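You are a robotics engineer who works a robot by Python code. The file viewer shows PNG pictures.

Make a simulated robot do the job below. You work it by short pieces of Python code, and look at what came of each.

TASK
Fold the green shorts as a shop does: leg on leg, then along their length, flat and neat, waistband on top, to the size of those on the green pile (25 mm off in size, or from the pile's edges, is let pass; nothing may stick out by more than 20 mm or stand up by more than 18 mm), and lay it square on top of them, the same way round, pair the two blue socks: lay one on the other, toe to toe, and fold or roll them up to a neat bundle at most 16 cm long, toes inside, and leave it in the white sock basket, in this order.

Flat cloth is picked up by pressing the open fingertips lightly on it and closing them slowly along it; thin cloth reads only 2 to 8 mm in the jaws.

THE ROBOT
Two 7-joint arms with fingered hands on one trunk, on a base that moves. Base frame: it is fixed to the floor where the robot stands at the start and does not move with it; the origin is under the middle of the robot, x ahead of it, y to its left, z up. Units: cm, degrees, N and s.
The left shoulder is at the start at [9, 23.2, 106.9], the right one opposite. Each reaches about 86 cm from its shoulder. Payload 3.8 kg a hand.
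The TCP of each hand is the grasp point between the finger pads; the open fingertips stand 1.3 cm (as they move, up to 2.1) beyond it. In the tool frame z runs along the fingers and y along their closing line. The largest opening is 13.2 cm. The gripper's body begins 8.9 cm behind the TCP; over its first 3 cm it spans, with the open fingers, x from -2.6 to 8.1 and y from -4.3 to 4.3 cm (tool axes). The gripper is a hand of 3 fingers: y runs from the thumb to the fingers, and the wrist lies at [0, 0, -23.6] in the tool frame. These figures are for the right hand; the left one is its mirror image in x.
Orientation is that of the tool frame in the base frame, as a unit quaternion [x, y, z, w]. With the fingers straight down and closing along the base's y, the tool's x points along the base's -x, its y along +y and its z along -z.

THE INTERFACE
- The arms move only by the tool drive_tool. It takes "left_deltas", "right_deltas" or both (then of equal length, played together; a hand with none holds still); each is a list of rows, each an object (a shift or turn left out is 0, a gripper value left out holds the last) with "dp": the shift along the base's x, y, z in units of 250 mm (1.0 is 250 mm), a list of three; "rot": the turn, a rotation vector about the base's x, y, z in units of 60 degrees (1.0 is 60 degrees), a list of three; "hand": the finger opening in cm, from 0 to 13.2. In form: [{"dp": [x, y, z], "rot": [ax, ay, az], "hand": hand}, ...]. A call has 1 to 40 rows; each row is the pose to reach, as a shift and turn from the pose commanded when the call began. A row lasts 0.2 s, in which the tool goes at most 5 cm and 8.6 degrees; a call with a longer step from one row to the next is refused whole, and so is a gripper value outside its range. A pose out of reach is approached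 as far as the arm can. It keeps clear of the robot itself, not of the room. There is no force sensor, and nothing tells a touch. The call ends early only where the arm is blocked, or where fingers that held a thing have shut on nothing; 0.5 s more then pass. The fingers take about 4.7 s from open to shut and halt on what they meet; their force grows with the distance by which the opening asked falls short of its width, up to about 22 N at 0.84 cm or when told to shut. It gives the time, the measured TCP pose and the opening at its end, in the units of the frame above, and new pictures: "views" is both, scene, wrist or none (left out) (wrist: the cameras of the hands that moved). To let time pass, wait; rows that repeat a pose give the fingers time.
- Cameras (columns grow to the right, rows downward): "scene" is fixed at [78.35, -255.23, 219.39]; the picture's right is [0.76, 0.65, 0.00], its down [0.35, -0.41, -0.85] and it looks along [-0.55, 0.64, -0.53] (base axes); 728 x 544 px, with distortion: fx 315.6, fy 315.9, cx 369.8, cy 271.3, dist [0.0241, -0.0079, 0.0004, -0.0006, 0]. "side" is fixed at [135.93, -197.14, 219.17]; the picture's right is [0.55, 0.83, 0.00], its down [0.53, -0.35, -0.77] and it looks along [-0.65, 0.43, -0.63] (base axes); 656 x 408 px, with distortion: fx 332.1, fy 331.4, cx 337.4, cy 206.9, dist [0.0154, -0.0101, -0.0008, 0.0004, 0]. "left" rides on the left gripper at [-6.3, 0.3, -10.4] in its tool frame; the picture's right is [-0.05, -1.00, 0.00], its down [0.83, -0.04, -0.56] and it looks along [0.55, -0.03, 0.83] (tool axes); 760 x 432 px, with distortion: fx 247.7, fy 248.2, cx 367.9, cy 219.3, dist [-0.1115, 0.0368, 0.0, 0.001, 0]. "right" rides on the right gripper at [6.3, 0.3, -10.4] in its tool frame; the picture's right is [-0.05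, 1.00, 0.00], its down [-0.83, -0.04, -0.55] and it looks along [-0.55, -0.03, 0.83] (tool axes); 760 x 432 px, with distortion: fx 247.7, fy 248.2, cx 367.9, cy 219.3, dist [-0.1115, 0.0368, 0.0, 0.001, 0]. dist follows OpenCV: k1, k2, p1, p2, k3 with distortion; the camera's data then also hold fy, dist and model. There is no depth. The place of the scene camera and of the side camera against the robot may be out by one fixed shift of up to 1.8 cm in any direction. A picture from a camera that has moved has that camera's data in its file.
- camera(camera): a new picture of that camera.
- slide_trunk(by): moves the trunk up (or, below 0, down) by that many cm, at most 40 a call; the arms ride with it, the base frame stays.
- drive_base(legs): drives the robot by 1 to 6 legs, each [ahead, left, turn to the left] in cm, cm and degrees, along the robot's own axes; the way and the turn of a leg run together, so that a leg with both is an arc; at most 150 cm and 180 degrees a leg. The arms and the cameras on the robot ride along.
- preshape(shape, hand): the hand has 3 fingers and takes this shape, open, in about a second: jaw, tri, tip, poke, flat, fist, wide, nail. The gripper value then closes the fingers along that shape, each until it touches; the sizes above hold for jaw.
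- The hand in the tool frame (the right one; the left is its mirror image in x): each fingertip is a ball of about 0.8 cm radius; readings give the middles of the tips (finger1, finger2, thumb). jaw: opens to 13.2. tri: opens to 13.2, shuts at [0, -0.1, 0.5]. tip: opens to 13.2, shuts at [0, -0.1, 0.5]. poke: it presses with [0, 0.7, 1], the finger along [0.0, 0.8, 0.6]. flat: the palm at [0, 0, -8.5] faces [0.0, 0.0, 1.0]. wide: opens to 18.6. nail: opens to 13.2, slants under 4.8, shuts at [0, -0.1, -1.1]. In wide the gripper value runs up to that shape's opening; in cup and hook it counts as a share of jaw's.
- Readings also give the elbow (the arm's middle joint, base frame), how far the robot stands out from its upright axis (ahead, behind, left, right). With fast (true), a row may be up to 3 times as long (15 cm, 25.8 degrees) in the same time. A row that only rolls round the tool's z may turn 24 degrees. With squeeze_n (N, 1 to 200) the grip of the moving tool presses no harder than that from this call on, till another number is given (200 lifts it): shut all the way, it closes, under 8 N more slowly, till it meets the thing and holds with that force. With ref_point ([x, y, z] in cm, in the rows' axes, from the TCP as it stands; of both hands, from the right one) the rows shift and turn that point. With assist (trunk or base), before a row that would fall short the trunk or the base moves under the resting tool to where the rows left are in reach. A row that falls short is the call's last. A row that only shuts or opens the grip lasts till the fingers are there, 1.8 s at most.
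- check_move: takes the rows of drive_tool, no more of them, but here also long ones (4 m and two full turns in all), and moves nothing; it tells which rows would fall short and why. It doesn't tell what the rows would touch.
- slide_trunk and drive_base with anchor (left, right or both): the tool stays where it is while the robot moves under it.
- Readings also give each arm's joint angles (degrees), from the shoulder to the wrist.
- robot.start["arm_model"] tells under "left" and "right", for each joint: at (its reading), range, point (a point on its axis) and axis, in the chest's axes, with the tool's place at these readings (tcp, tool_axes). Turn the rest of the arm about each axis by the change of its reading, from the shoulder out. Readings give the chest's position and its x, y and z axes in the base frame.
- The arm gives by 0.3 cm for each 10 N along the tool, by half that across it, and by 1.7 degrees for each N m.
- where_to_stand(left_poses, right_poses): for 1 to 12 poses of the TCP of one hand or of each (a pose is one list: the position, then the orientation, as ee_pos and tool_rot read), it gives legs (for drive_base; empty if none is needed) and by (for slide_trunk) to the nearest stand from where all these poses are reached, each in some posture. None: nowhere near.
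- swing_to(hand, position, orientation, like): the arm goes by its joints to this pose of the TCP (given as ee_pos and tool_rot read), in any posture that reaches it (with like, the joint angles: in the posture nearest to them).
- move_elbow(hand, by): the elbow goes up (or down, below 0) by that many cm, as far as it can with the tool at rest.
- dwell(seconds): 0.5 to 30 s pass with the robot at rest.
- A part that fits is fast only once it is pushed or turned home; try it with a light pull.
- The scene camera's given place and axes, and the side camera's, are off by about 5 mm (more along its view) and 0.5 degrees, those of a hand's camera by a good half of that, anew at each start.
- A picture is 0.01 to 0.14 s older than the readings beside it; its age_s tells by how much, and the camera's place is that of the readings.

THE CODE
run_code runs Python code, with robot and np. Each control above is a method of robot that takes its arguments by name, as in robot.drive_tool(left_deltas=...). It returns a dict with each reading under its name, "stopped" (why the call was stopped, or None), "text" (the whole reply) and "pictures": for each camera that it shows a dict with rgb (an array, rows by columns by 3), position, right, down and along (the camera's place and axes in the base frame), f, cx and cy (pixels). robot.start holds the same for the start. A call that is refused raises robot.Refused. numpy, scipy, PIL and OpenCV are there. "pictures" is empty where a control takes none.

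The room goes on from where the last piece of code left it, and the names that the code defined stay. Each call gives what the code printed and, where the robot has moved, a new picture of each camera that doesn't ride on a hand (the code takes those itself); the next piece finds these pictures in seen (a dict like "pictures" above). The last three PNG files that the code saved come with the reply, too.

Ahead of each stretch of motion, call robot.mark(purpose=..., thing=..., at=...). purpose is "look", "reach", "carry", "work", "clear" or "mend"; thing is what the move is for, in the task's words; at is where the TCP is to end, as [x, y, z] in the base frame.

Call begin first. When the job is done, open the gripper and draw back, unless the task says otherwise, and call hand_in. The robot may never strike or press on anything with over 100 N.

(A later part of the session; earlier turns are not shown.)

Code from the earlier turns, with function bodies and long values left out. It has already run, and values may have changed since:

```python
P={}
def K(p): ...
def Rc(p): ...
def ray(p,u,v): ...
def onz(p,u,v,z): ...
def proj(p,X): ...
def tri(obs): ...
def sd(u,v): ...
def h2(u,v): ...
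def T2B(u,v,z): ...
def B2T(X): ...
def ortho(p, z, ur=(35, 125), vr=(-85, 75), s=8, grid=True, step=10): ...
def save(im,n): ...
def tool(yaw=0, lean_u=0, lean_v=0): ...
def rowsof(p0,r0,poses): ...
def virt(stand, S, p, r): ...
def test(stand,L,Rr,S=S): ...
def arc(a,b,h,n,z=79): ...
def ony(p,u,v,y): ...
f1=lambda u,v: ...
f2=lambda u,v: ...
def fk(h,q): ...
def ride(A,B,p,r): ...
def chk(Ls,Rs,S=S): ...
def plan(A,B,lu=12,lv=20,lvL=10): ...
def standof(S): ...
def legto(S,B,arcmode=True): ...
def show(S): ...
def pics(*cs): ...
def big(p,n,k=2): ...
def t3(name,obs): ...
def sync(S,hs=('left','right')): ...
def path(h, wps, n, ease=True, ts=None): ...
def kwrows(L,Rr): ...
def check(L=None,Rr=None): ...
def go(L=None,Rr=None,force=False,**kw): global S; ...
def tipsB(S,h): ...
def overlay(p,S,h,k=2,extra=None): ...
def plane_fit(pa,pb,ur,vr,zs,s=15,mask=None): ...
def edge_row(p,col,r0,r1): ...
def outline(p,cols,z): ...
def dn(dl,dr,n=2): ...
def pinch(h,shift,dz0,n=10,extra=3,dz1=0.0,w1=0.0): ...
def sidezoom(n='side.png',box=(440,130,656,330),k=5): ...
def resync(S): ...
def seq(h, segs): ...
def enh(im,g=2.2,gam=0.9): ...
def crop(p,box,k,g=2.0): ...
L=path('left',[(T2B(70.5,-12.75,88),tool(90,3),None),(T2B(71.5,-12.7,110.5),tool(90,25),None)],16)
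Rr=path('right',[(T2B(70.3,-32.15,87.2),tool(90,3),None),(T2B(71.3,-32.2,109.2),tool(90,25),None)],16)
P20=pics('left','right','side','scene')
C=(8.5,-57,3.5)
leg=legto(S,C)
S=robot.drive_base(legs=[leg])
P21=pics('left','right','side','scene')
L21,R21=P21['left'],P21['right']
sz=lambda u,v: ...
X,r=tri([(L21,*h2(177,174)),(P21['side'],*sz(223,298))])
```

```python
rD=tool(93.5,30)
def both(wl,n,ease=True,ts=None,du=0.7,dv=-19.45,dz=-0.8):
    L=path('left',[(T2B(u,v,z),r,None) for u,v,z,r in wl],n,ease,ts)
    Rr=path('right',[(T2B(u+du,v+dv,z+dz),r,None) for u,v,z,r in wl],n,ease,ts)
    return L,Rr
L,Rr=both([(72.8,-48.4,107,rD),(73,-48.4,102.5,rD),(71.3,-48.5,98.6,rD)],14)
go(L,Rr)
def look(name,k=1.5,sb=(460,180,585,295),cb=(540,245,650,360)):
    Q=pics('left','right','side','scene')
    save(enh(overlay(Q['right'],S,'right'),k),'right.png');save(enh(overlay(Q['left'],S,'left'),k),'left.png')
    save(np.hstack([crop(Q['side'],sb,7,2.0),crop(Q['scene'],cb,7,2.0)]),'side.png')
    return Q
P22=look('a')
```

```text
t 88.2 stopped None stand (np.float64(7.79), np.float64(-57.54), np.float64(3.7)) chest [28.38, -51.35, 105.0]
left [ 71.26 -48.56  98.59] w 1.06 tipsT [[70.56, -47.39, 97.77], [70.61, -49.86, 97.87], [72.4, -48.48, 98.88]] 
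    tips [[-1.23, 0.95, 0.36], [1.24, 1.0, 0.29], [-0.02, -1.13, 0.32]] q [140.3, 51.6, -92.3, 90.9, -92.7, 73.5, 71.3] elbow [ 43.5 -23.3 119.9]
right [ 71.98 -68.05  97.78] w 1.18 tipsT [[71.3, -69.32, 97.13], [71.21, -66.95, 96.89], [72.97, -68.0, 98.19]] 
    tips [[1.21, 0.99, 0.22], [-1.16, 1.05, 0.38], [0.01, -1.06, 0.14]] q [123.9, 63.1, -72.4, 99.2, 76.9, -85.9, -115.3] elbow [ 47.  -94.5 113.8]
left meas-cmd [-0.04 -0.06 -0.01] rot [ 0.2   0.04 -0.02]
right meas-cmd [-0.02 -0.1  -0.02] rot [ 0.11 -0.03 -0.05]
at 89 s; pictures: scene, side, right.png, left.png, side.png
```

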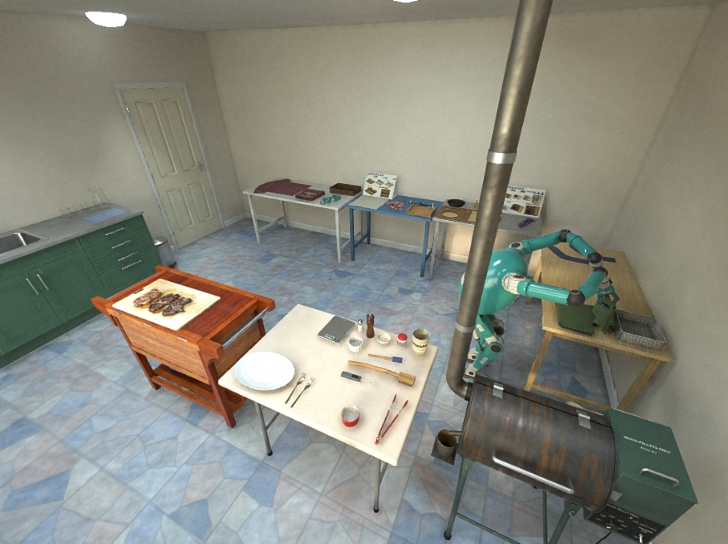

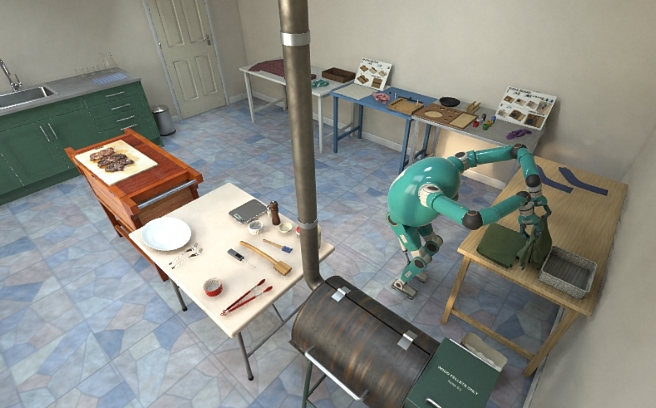

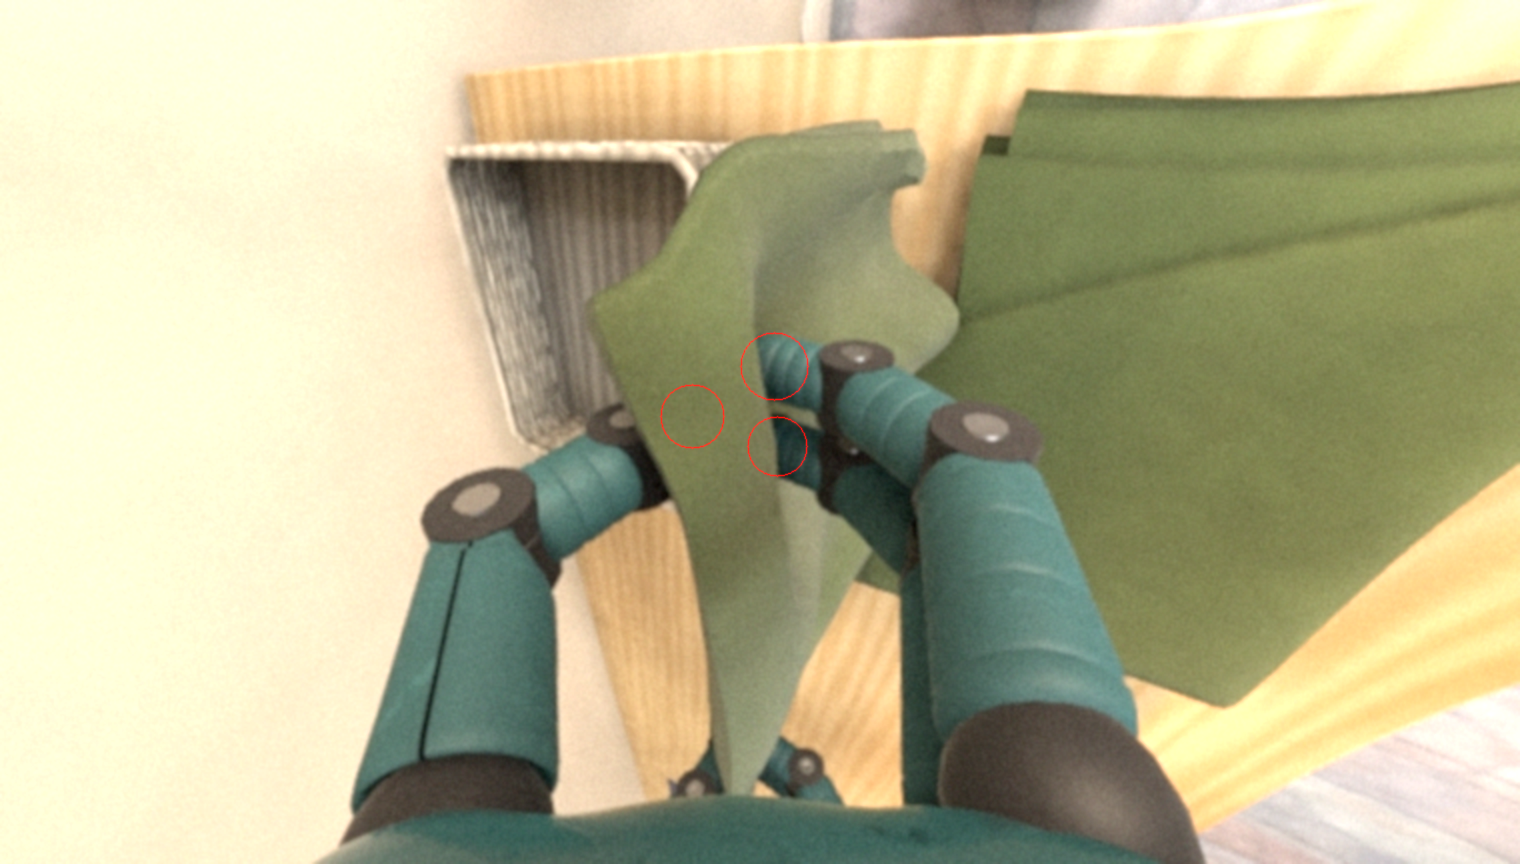

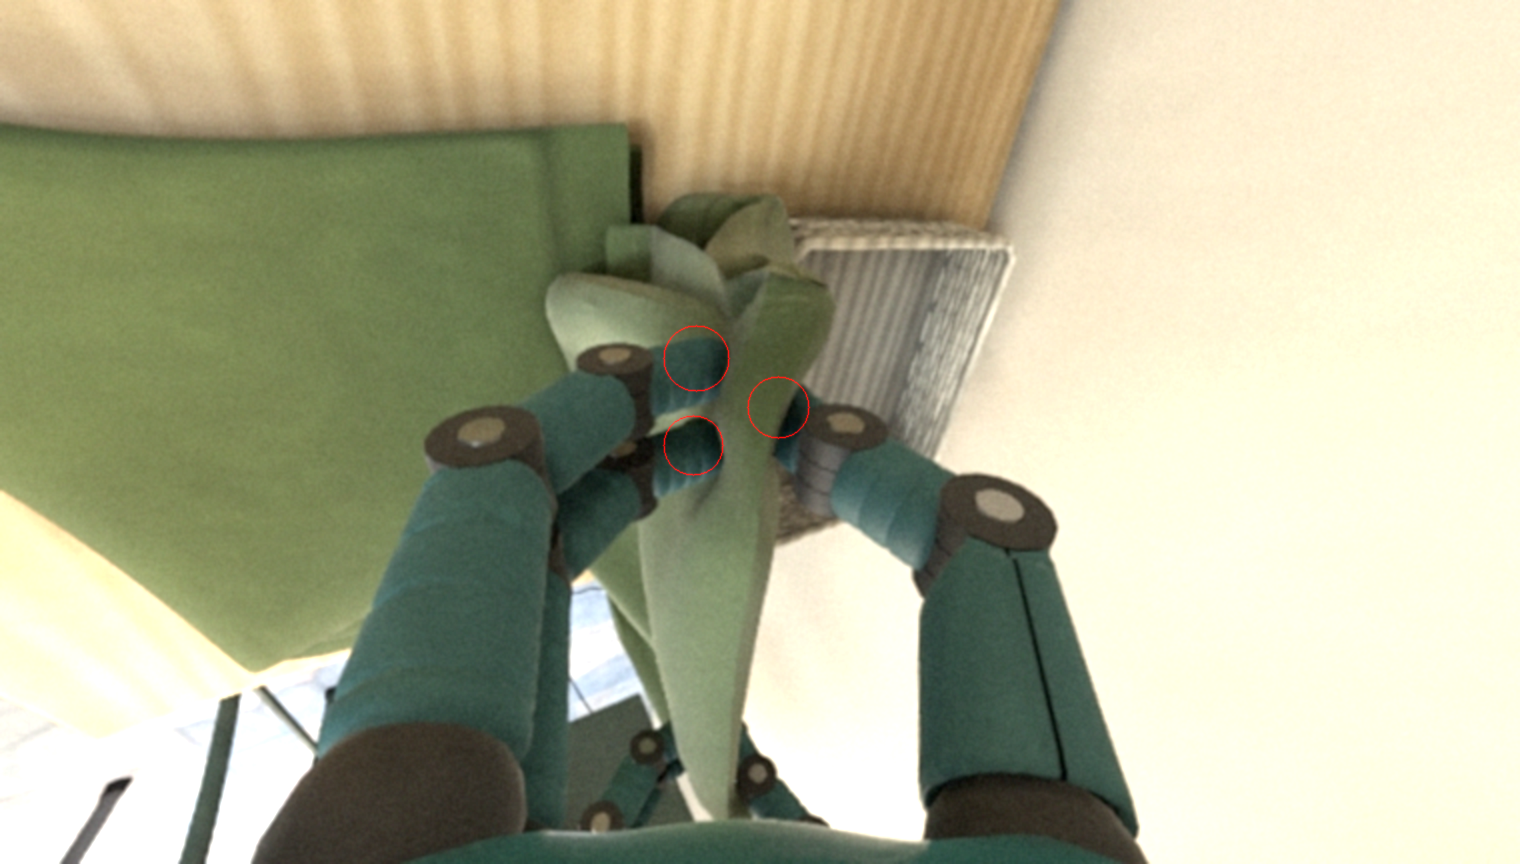

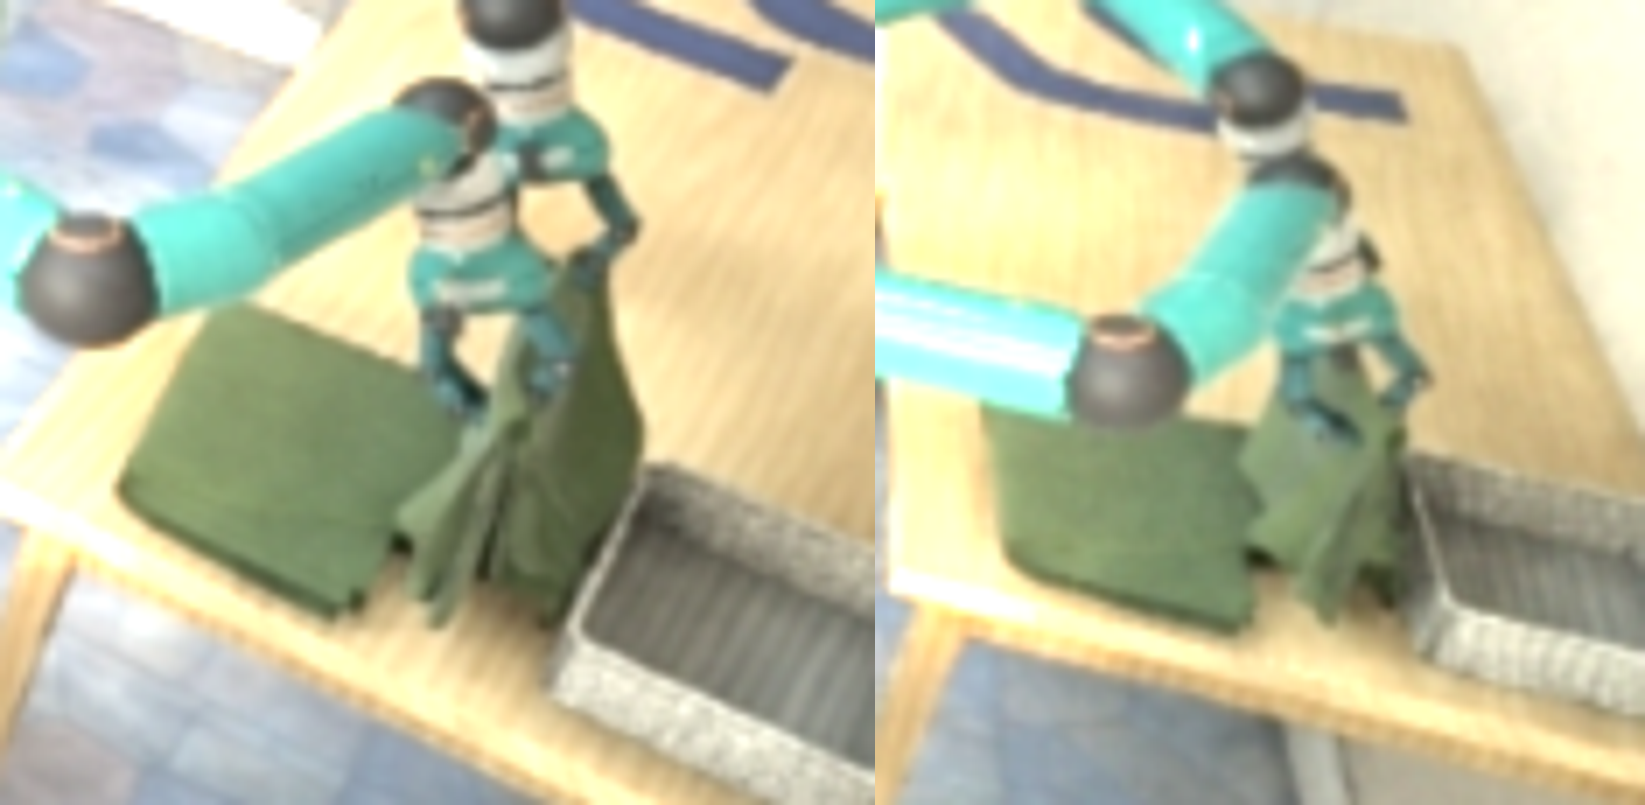

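```python
L,Rr=both([(66.8,-48.8,97,rD),(61.5,-49.1,92.7,rD)],9)
go(L,Rr)
P23=look('a')
```

```text
t 91.1 stopped None stand (np.float64(7.79), np.float64(-57.54), np.float64(3.7)) chest [28.37, -51.35, 105.05]
left [ 61.51 -49.16  92.69] w 1.06 tipsT [[60.81, -47.99, 91.87], [60.86, -50.46, 91.97], [62.65, -49.07, 92.98]] 
    tips [[-1.23, 0.95, 0.36], [1.24, 1.0, 0.29], [-0.02, -1.13, 0.32]] q [140.3, 56.2, -95.7, 116.5, -100.5, 72.6, 93.5] elbow [ 42.4 -20.9 119.9]
right [ 62.16 -68.64  91.92] w 1.18 tipsT [[61.48, -69.9, 91.27], [61.38, -67.54, 91.04], [63.15, -68.58, 92.32]] 
    tips [[1.21, 0.99, 0.22], [-1.16, 1.05, 0.38], [0.01, -1.06, 0.14]] q [119.4, 69.7, -74.0, 124.4, 73.3, -86.5, -96.8] elbow [ 45.2 -98.1 112.5]
left meas-cmd [ 0.01 -0.06 -0.01] rot [ 0.18 -0.11 -0.03]
right meas-cmd [-0.04 -0.09  0.02] rot [0.04 0.24 0.  ]
at 91 s; pictures: scene, side, right.png, left.png, side.png
```

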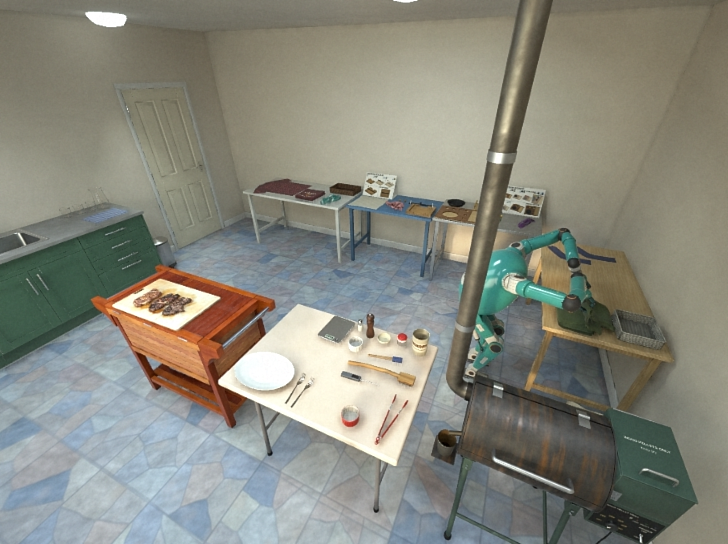

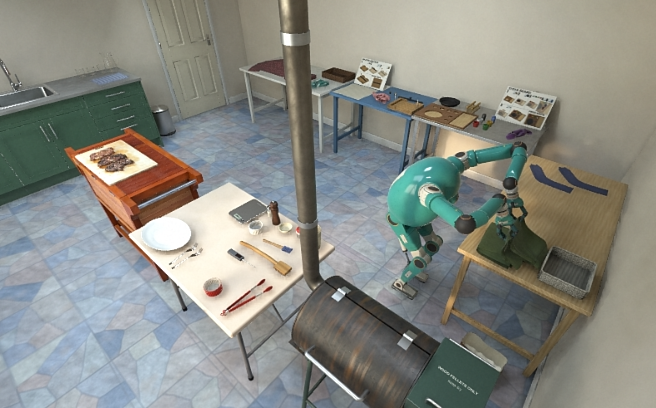

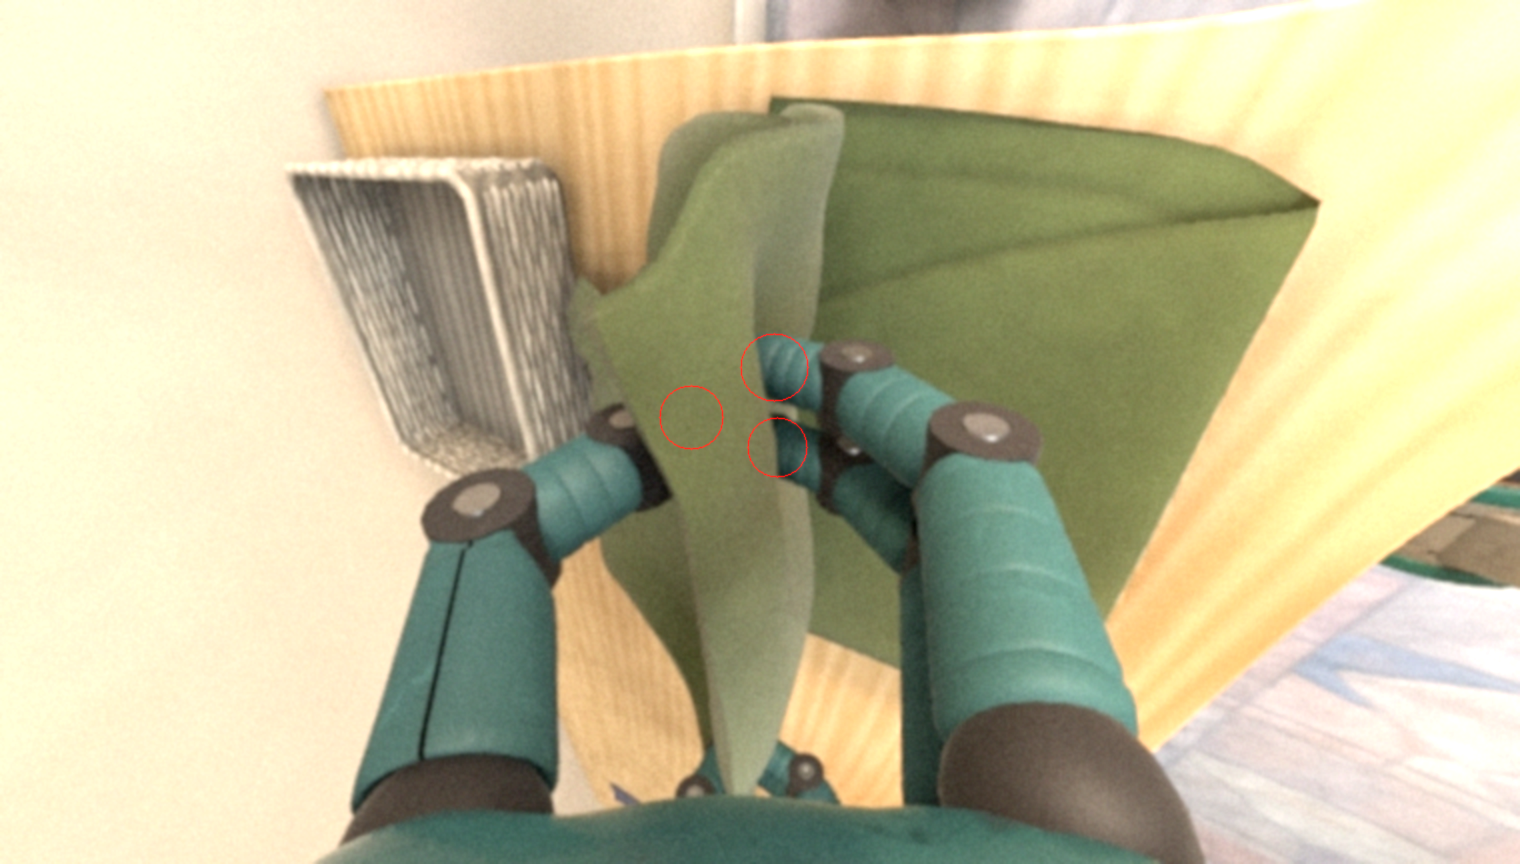

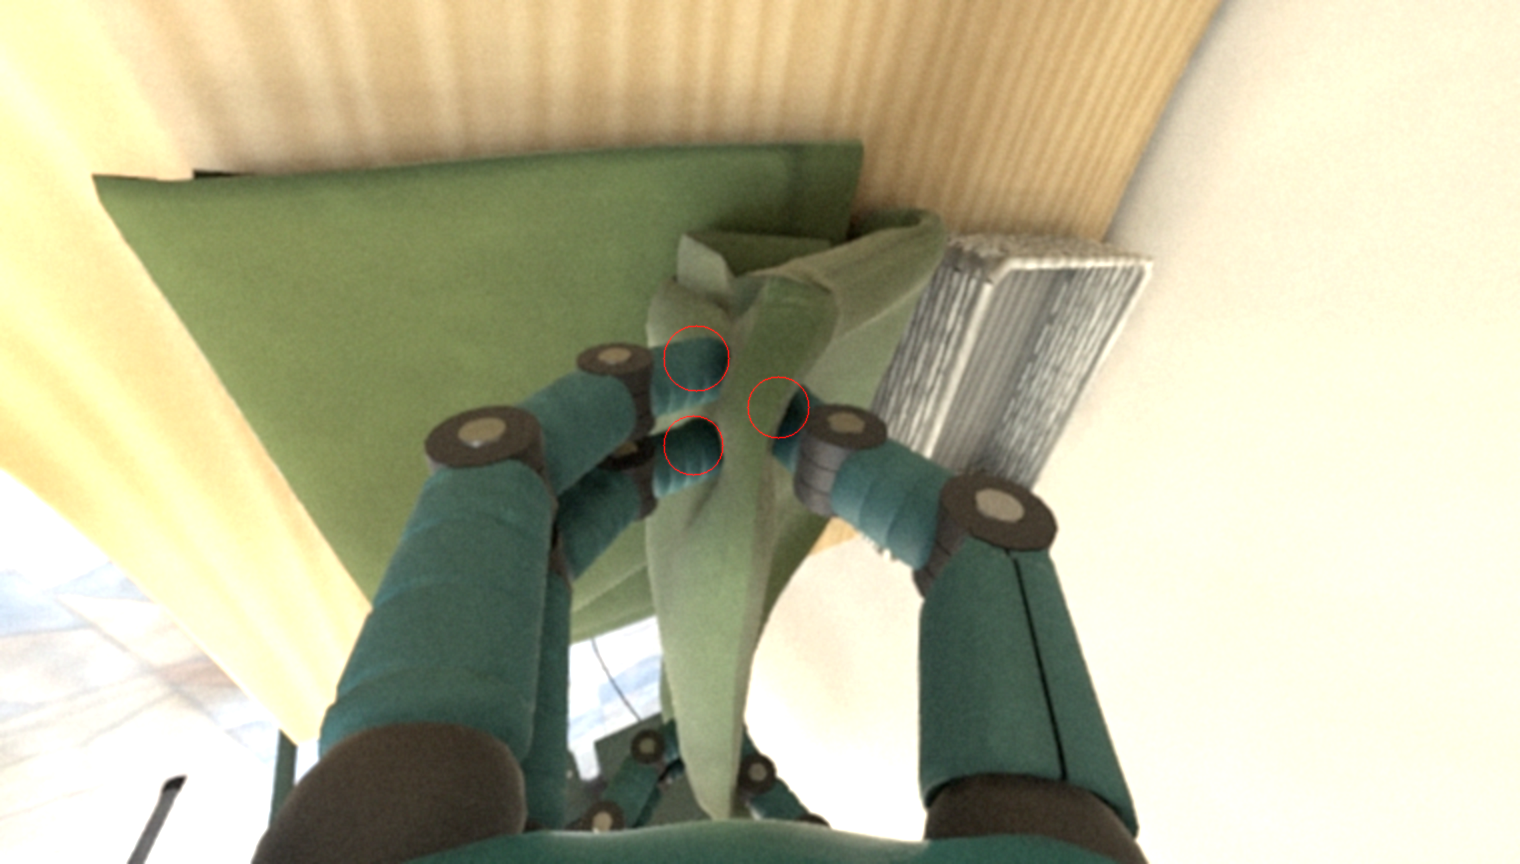

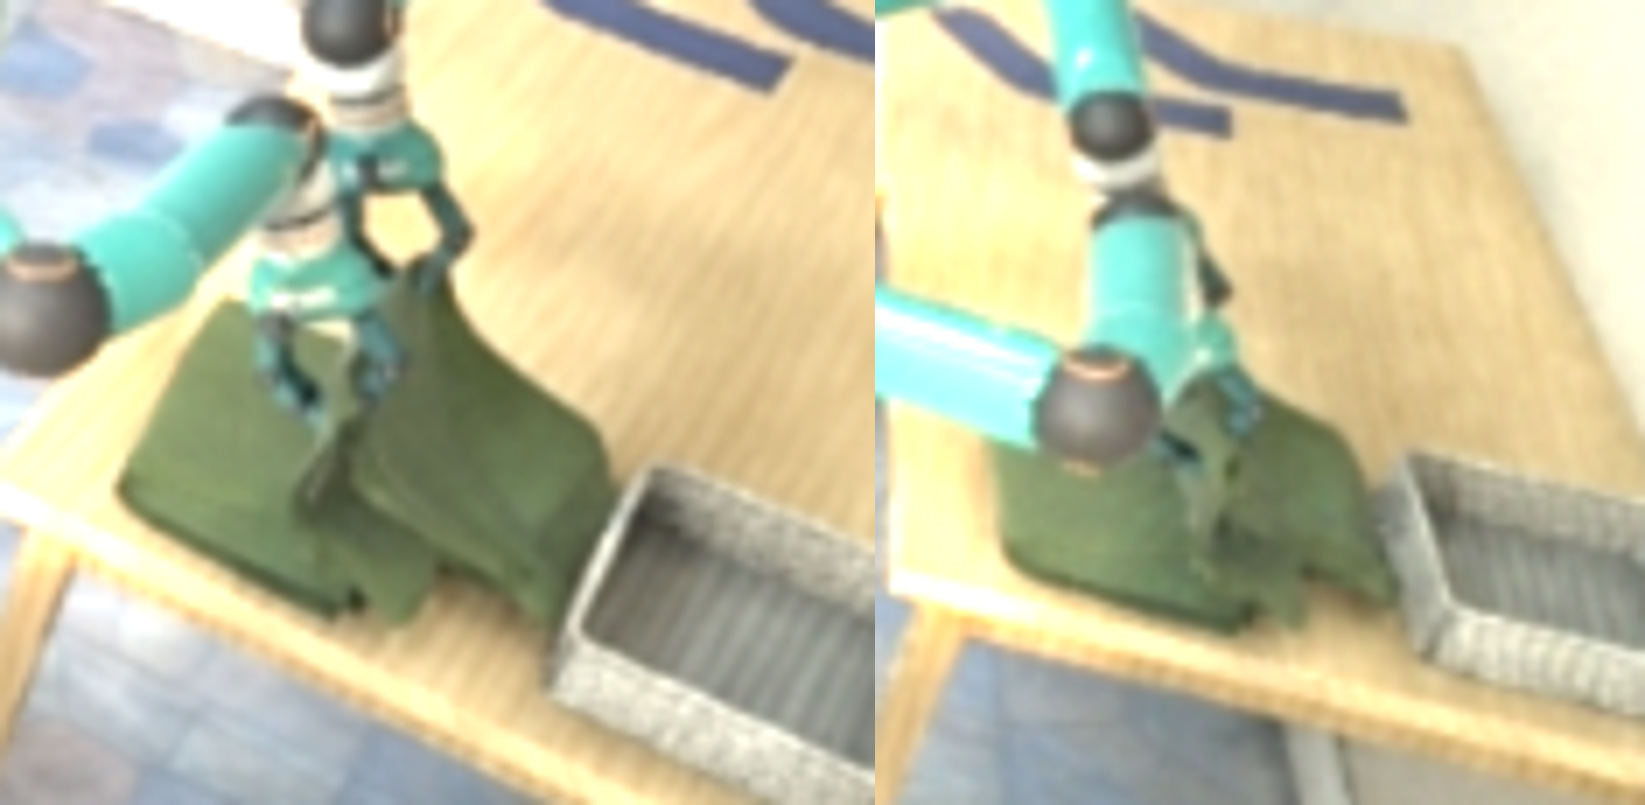

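```python
print(B2T(onz(P23['left'],*h2(830,243),81.3)).round(1),B2T(onz(P23['left'],*h2(686,235),81.3)).round(1),B2T(onz(P23['right'],*h2(665,140),79.3)).round(1))
L,Rr=both([(56.5,-49.3,88.6,rD),(52.8,-49.4,85.3,rD)],8)
go(L,Rr)
P24=look('a')
```

```text
[ 73.7 -47.9  81.3] [ 65.5 -47.5  81.3] [ 73.3 -74.1  79.3]
t 96.5 stopped None stand (np.float64(7.79), np.float64(-57.54), np.float64(3.7)) chest [28.39, -51.34, 104.95]
left [ 52.79 -49.52  85.31] w 1.06 tipsT [[52.09, -48.35, 84.49], [52.14, -50.82, 84.6], [53.93, -49.43, 85.59]] 
    tips [[-1.23, 0.95, 0.36], [1.24, 1.0, 0.29], [-0.02, -1.13, 0.32]] q [135.6, 53.0, -98.8, 134.5, -113.0, 75.7, 115.8] elbow [ 44.1 -21.9 117.2]
right [ 53.47 -68.93  84.49] w 1.18 tipsT [[52.79, -70.2, 83.84], [52.69, -67.83, 83.61], [54.46, -68.87, 84.89]] 
    tips [[1.21, 0.99, 0.22], [-1.16, 1.05, 0.38], [0.01, -1.06, 0.14]] q [111.7, 68.5, -77.9, 142.9, 61.9, -89.8, -78.3] elbow [ 45.6 -98.5 108.8]
left meas-cmd [-0.01 -0.12  0.01] rot [-0.11  0.08 -0.11]
right meas-cmd [-0.03 -0.08 -0.01] rot [0.2  0.22 0.05]
at 97 s; pictures: scene, side, right.png, left.png, side.png
```

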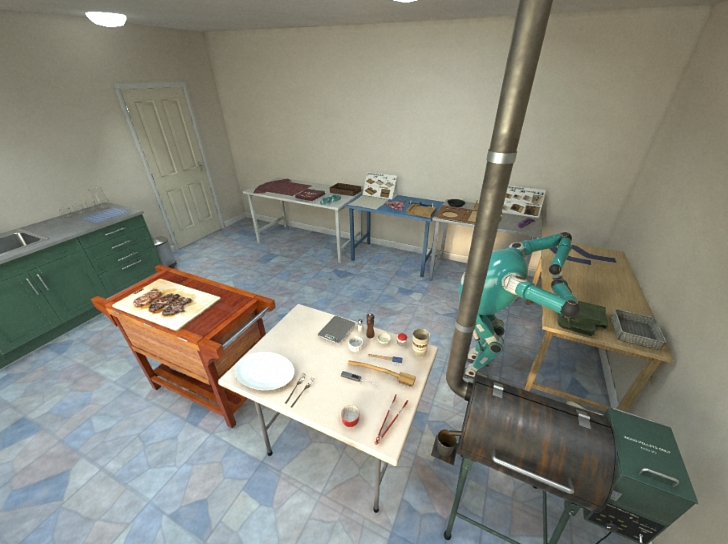

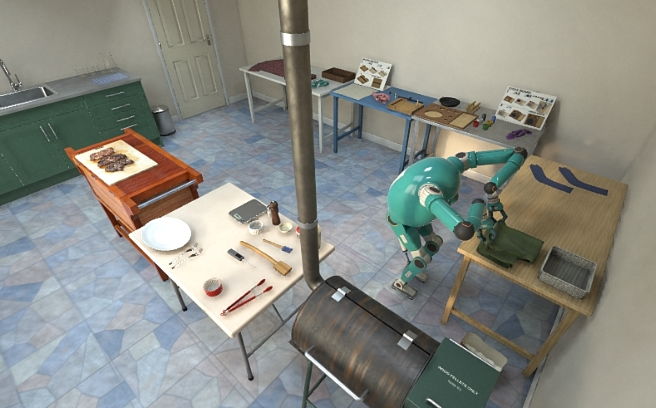

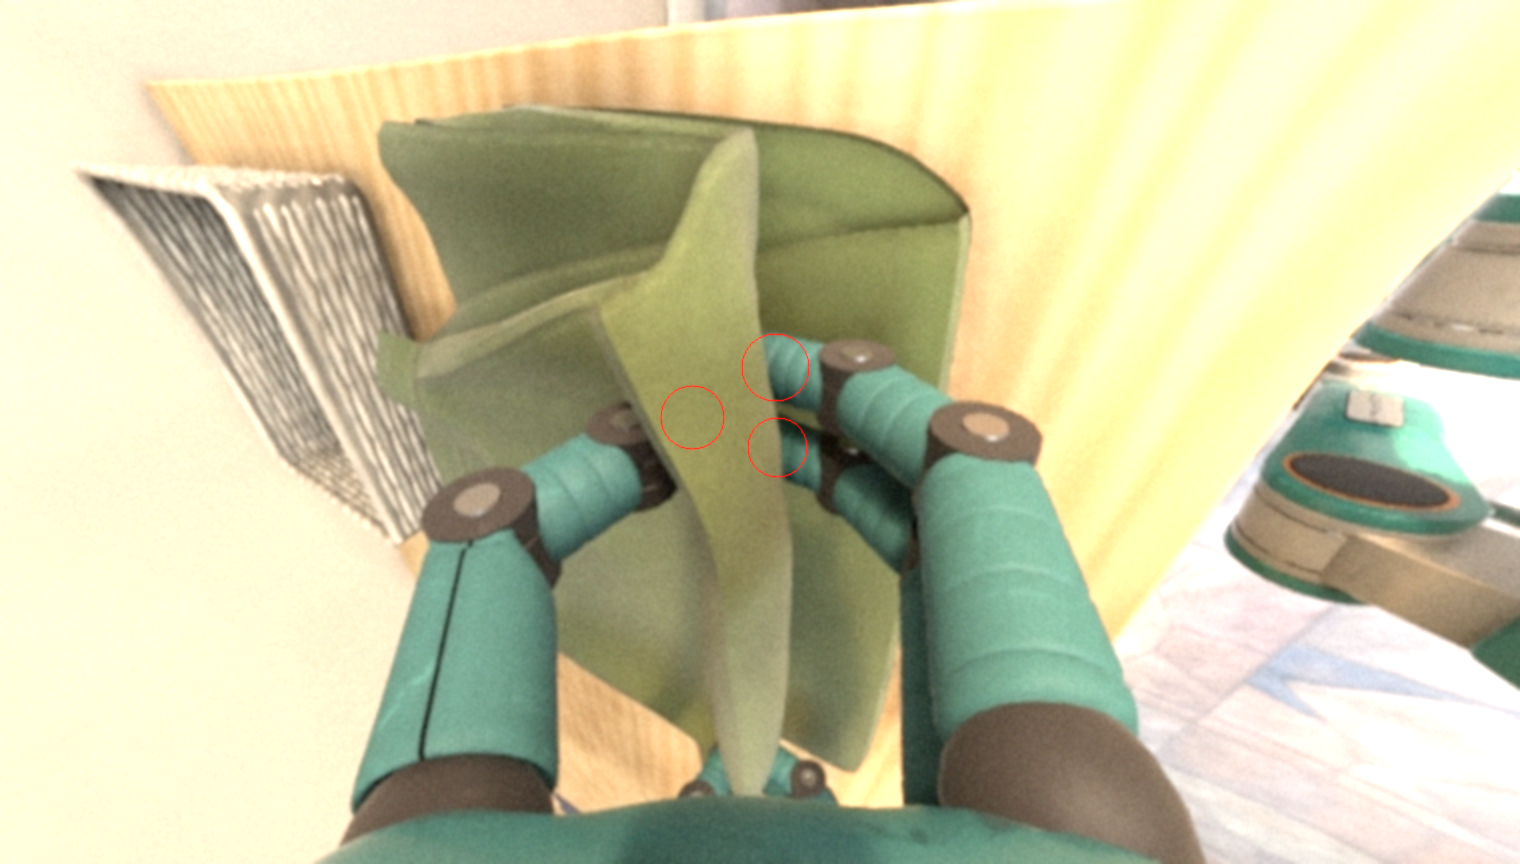

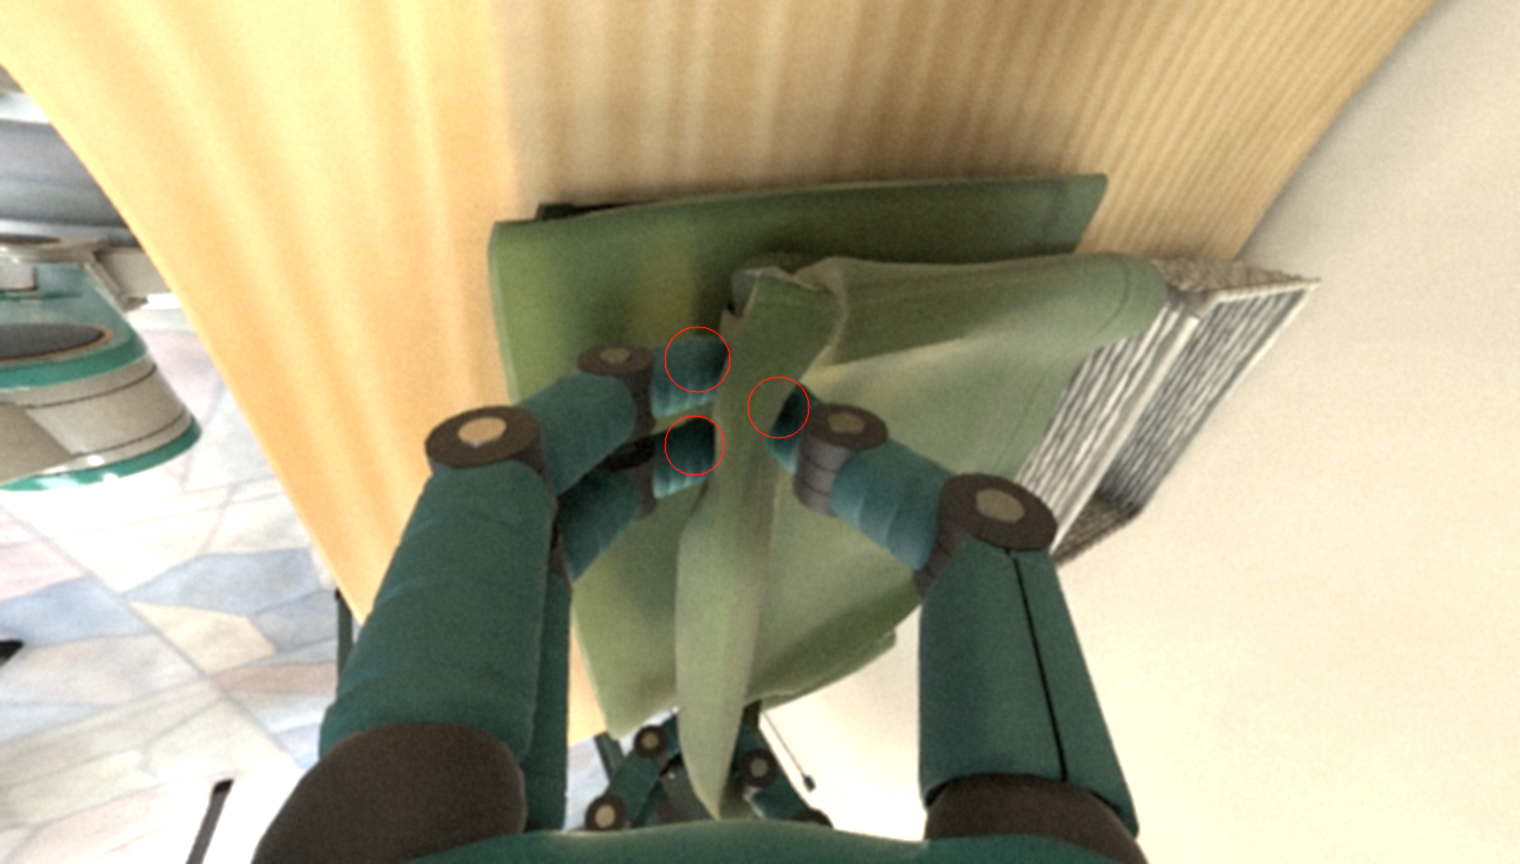

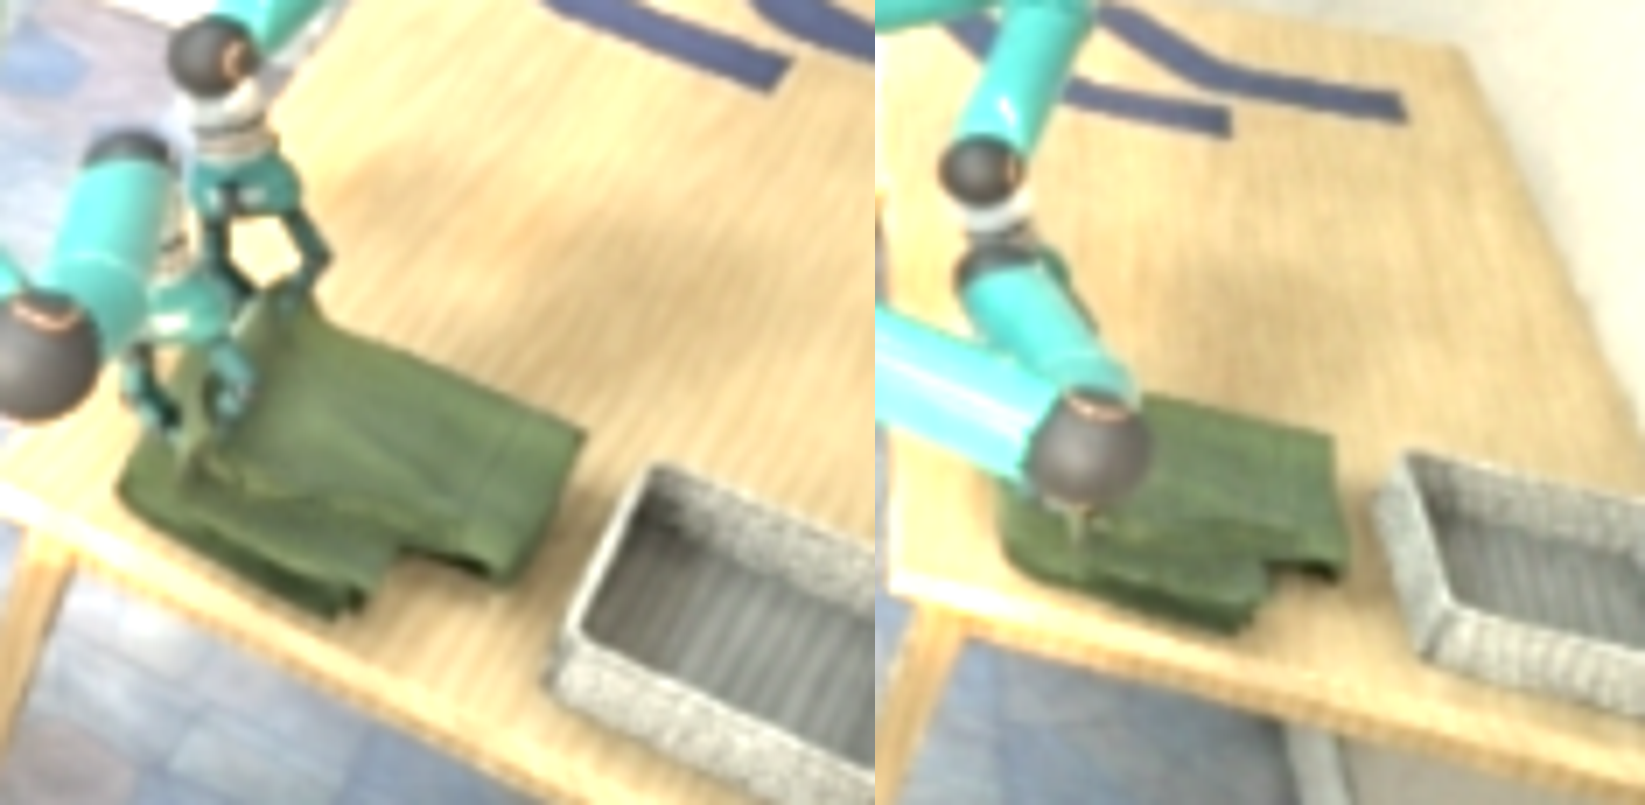

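```python
L24,R24=P24['left'],P24['right']
# offsets of fixed cameras against the told frame, from pile corners seen before
def sdz(u,v,box=(460,180),k=7): return (box[0]+(u+.5)/k-.5,box[1]+(v+.5)/k-.5)
for nm,obs in [('pile near left',[(L24,*h2(495,224)),(R24,*h2(853,771))]),('waist left',[(L24,*h2(1165,285)),(P24['side'],*sdz(587,432))]),
   ('waist right',[(R24,*h2(379,335)),(P24['side'],*sdz(510,582))]),('hem out',[(R24,*h2(383,124)),(P24['side'],*sdz(372,590))])]:
    X,r=tri(obs);print(nm,B2T(X).round(1),r)
for nm,p,uv,zs in [('pile nl',L24,(495,224),(80.5,81)),('pile fl',L24,(1105,175),(80.5,81)),('waist left edge',L24,(1130,253),(82,83,84)),('waist end',L24,(1167,290),(82,83,84)),('left edge mid',L24,(950,262),(82,83)),('left edge near',L24,(830,258),(83,84)),
   ('pile nr',R24,(970,212),(79.8,80.3)),('hem out',R24,(383,124),(80,81,82)),('hem end mid',R24,(452,300),(80,81)),('waist out',R24,(379,335),(81,82,83)),('ridge end',R24,(748,130),(82,83,84)),('pile hem low',R24,(505,106),(78.5,79.5))]:
    print(nm,[B2T(onz(p,*h2(*uv),z)).round(1).tolist() for z in zs])
def avgpic(c,n=4):
    ps=[robot.camera(camera=c)['pictures'][c] for _ in range(n)];p=dict(ps[0]);p['rgb']=np.mean([q['rgb'] for q in ps],0).astype(np.uint8);return p
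save(np.hstack([enh(ortho(L24,82.3,(42,86),(-82,-38),16,step=5),1.5),enh(ortho(R24,81.3,(42,86),(-82,-38),16,step=5),1.5)]),'o1.png')
save(np.hstack([enh(ortho(P['side'],80,(42,86),(-82,-38),16,step=5),2),enh(ortho(P24['side'],81.5,(42,86),(-82,-38),16,step=5),2)]),'o2.png')
```

```text
pile near left [ 48.3 -46.   80.4] [0.07, 0.07]
waist left [ 78.2 -47.8  84. ] [0.77, 0.77]
waist right [ 78.1 -65.7  81.1] [0.63, 0.63]
hem out [ 70.2 -75.3  82. ] [0.03, 0.03]
pile nl [[48.4, -46.0, 80.5], [48.3, -45.9, 81.0]]
pile fl [[76.0, -43.1, 80.5], [75.0, -43.1, 81.0]]
waist left edge [[79.3, -46.5, 82.0], [76.7, -46.2, 83.0], [74.0, -46.0, 84.0]]
waist end [[87.9, -48.9, 82.0], [84.5, -48.4, 83.0], [81.1, -48.0, 84.0]]
left edge mid [[63.9, -46.9, 82.0], [62.5, -46.6, 83.0]]
left edge near [[56.9, -46.5, 83.0], [56.0, -46.2, 84.0]]
pile nr [[49.7, -73.4, 79.8], [49.7, -73.5, 80.3]]
hem out [[74.0, -75.4, 80.0], [72.1, -75.4, 81.0], [70.2, -75.3, 82.0]]
hem end mid [[72.4, -67.6, 80.0], [70.6, -68.2, 81.0]]
waist out [[79.7, -64.7, 81.0], [77.2, -65.6, 82.0], [74.7, -66.4, 83.0]]
ridge end [[54.6, -75.0, 82.0], [54.1, -75.0, 83.0], [53.5, -75.0, 84.0]]
pile hem low [[67.4, -75.8, 78.5], [66.1, -75.8, 79.5]]
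at 97 s; pictures: o1.png, o2.png
```

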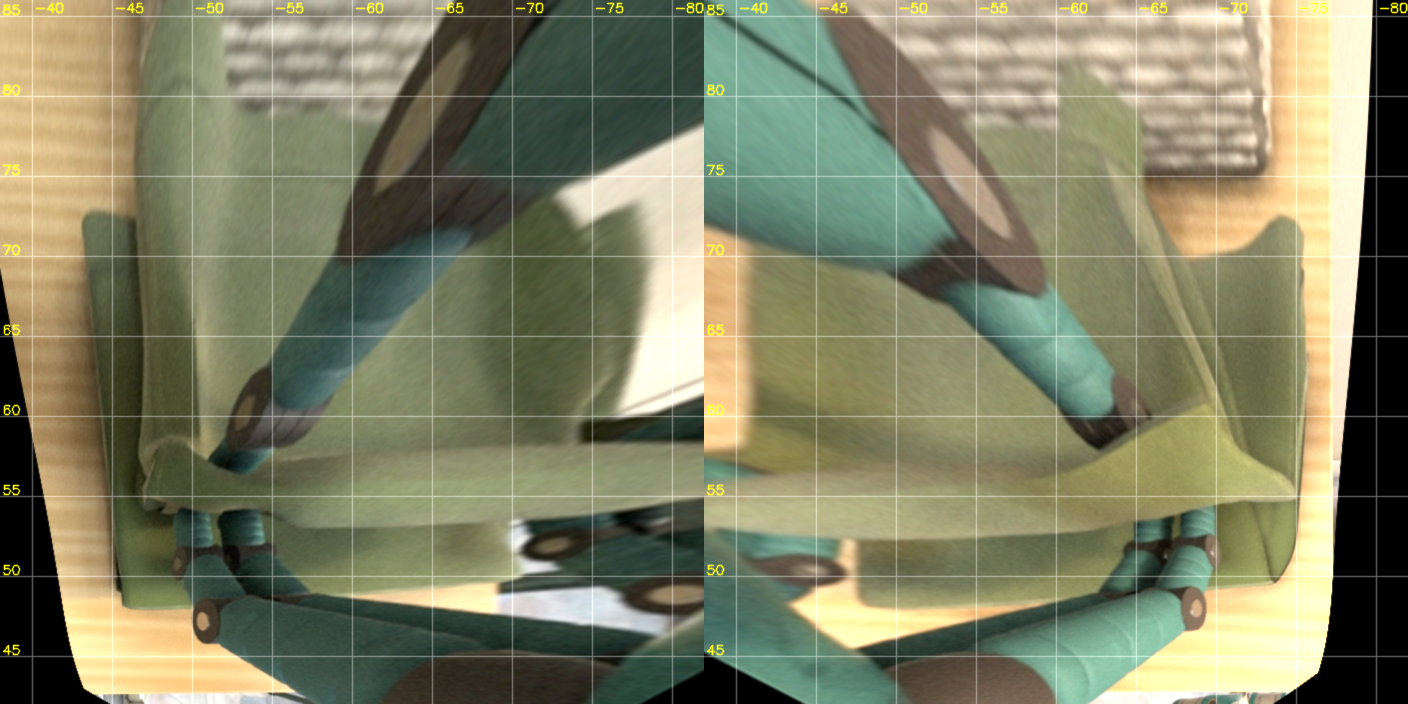

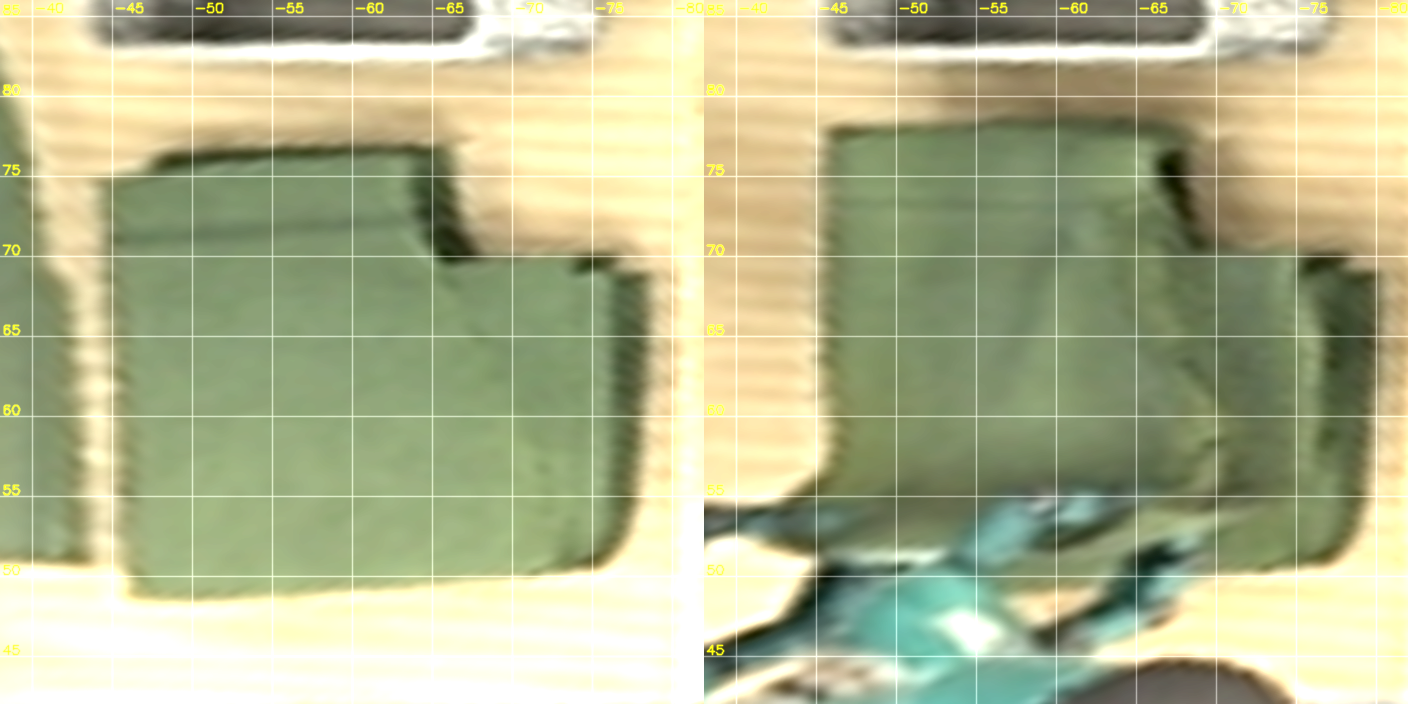

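```python
rE=tool(96,20)
L=path('left',[(T2B(49.5,-48.5,84.3),rE,None)],8)
Rr=path('right',[(T2B(51.7,-67.85,83.5),rE,None)],8)
print(check(L,Rr))
go(L,Rr)
P25=look('a')
save(np.hstack([enh(ortho(P25['left'],82.3,(42,86),(-82,-38),12,step=5),1.5),enh(ortho(P25['right'],81.3,(42,86),(-82,-38),12,step=5),1.5),enh(ortho(P25['side'],81.5,(42,86),(-82,-38),12,step=5),2)]),'side.png')
```

```text
every row is in reach
t 98.8 stopped None stand (np.float64(7.79), np.float64(-57.54), np.float64(3.7)) chest [28.39, -51.35, 105.01]
left [ 49.49 -48.63  84.31] w 1.06 tipsT [[48.8, -47.54, 83.61], [48.8, -49.9, 83.66], [50.57, -48.39, 84.47]] 
    tips [[-1.17, 0.77, 0.41], [1.18, 1.0, 0.38], [-0.12, -1.09, 0.22]] q [134.9, 55.5, -97.5, 134.8, -102.7, 72.9, 113.3] elbow [ 43.6 -20.7 117.2]
right [ 51.7  -67.91  83.54] w 1.14 tipsT [[50.96, -69.15, 82.85], [50.73, -66.86, 82.79], [52.74, -67.81, 83.77]] 
    tips [[1.14, 1.05, 0.39], [-1.16, 1.05, 0.38], [0.01, -1.06, 0.14]] q [112.0, 66.8, -76.5, 138.5, 72.8, -87.4, -84.0] elbow [ 46.1 -97.7 108.9]
left meas-cmd [-0.01 -0.13  0.01] rot [-0.24 -0.18 -0.14]
right meas-cmd [-0.   -0.06  0.04] rot [0.25 0.11 0.01]
at 99 s; pictures: scene, side, right.png, left.png, side.png
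```

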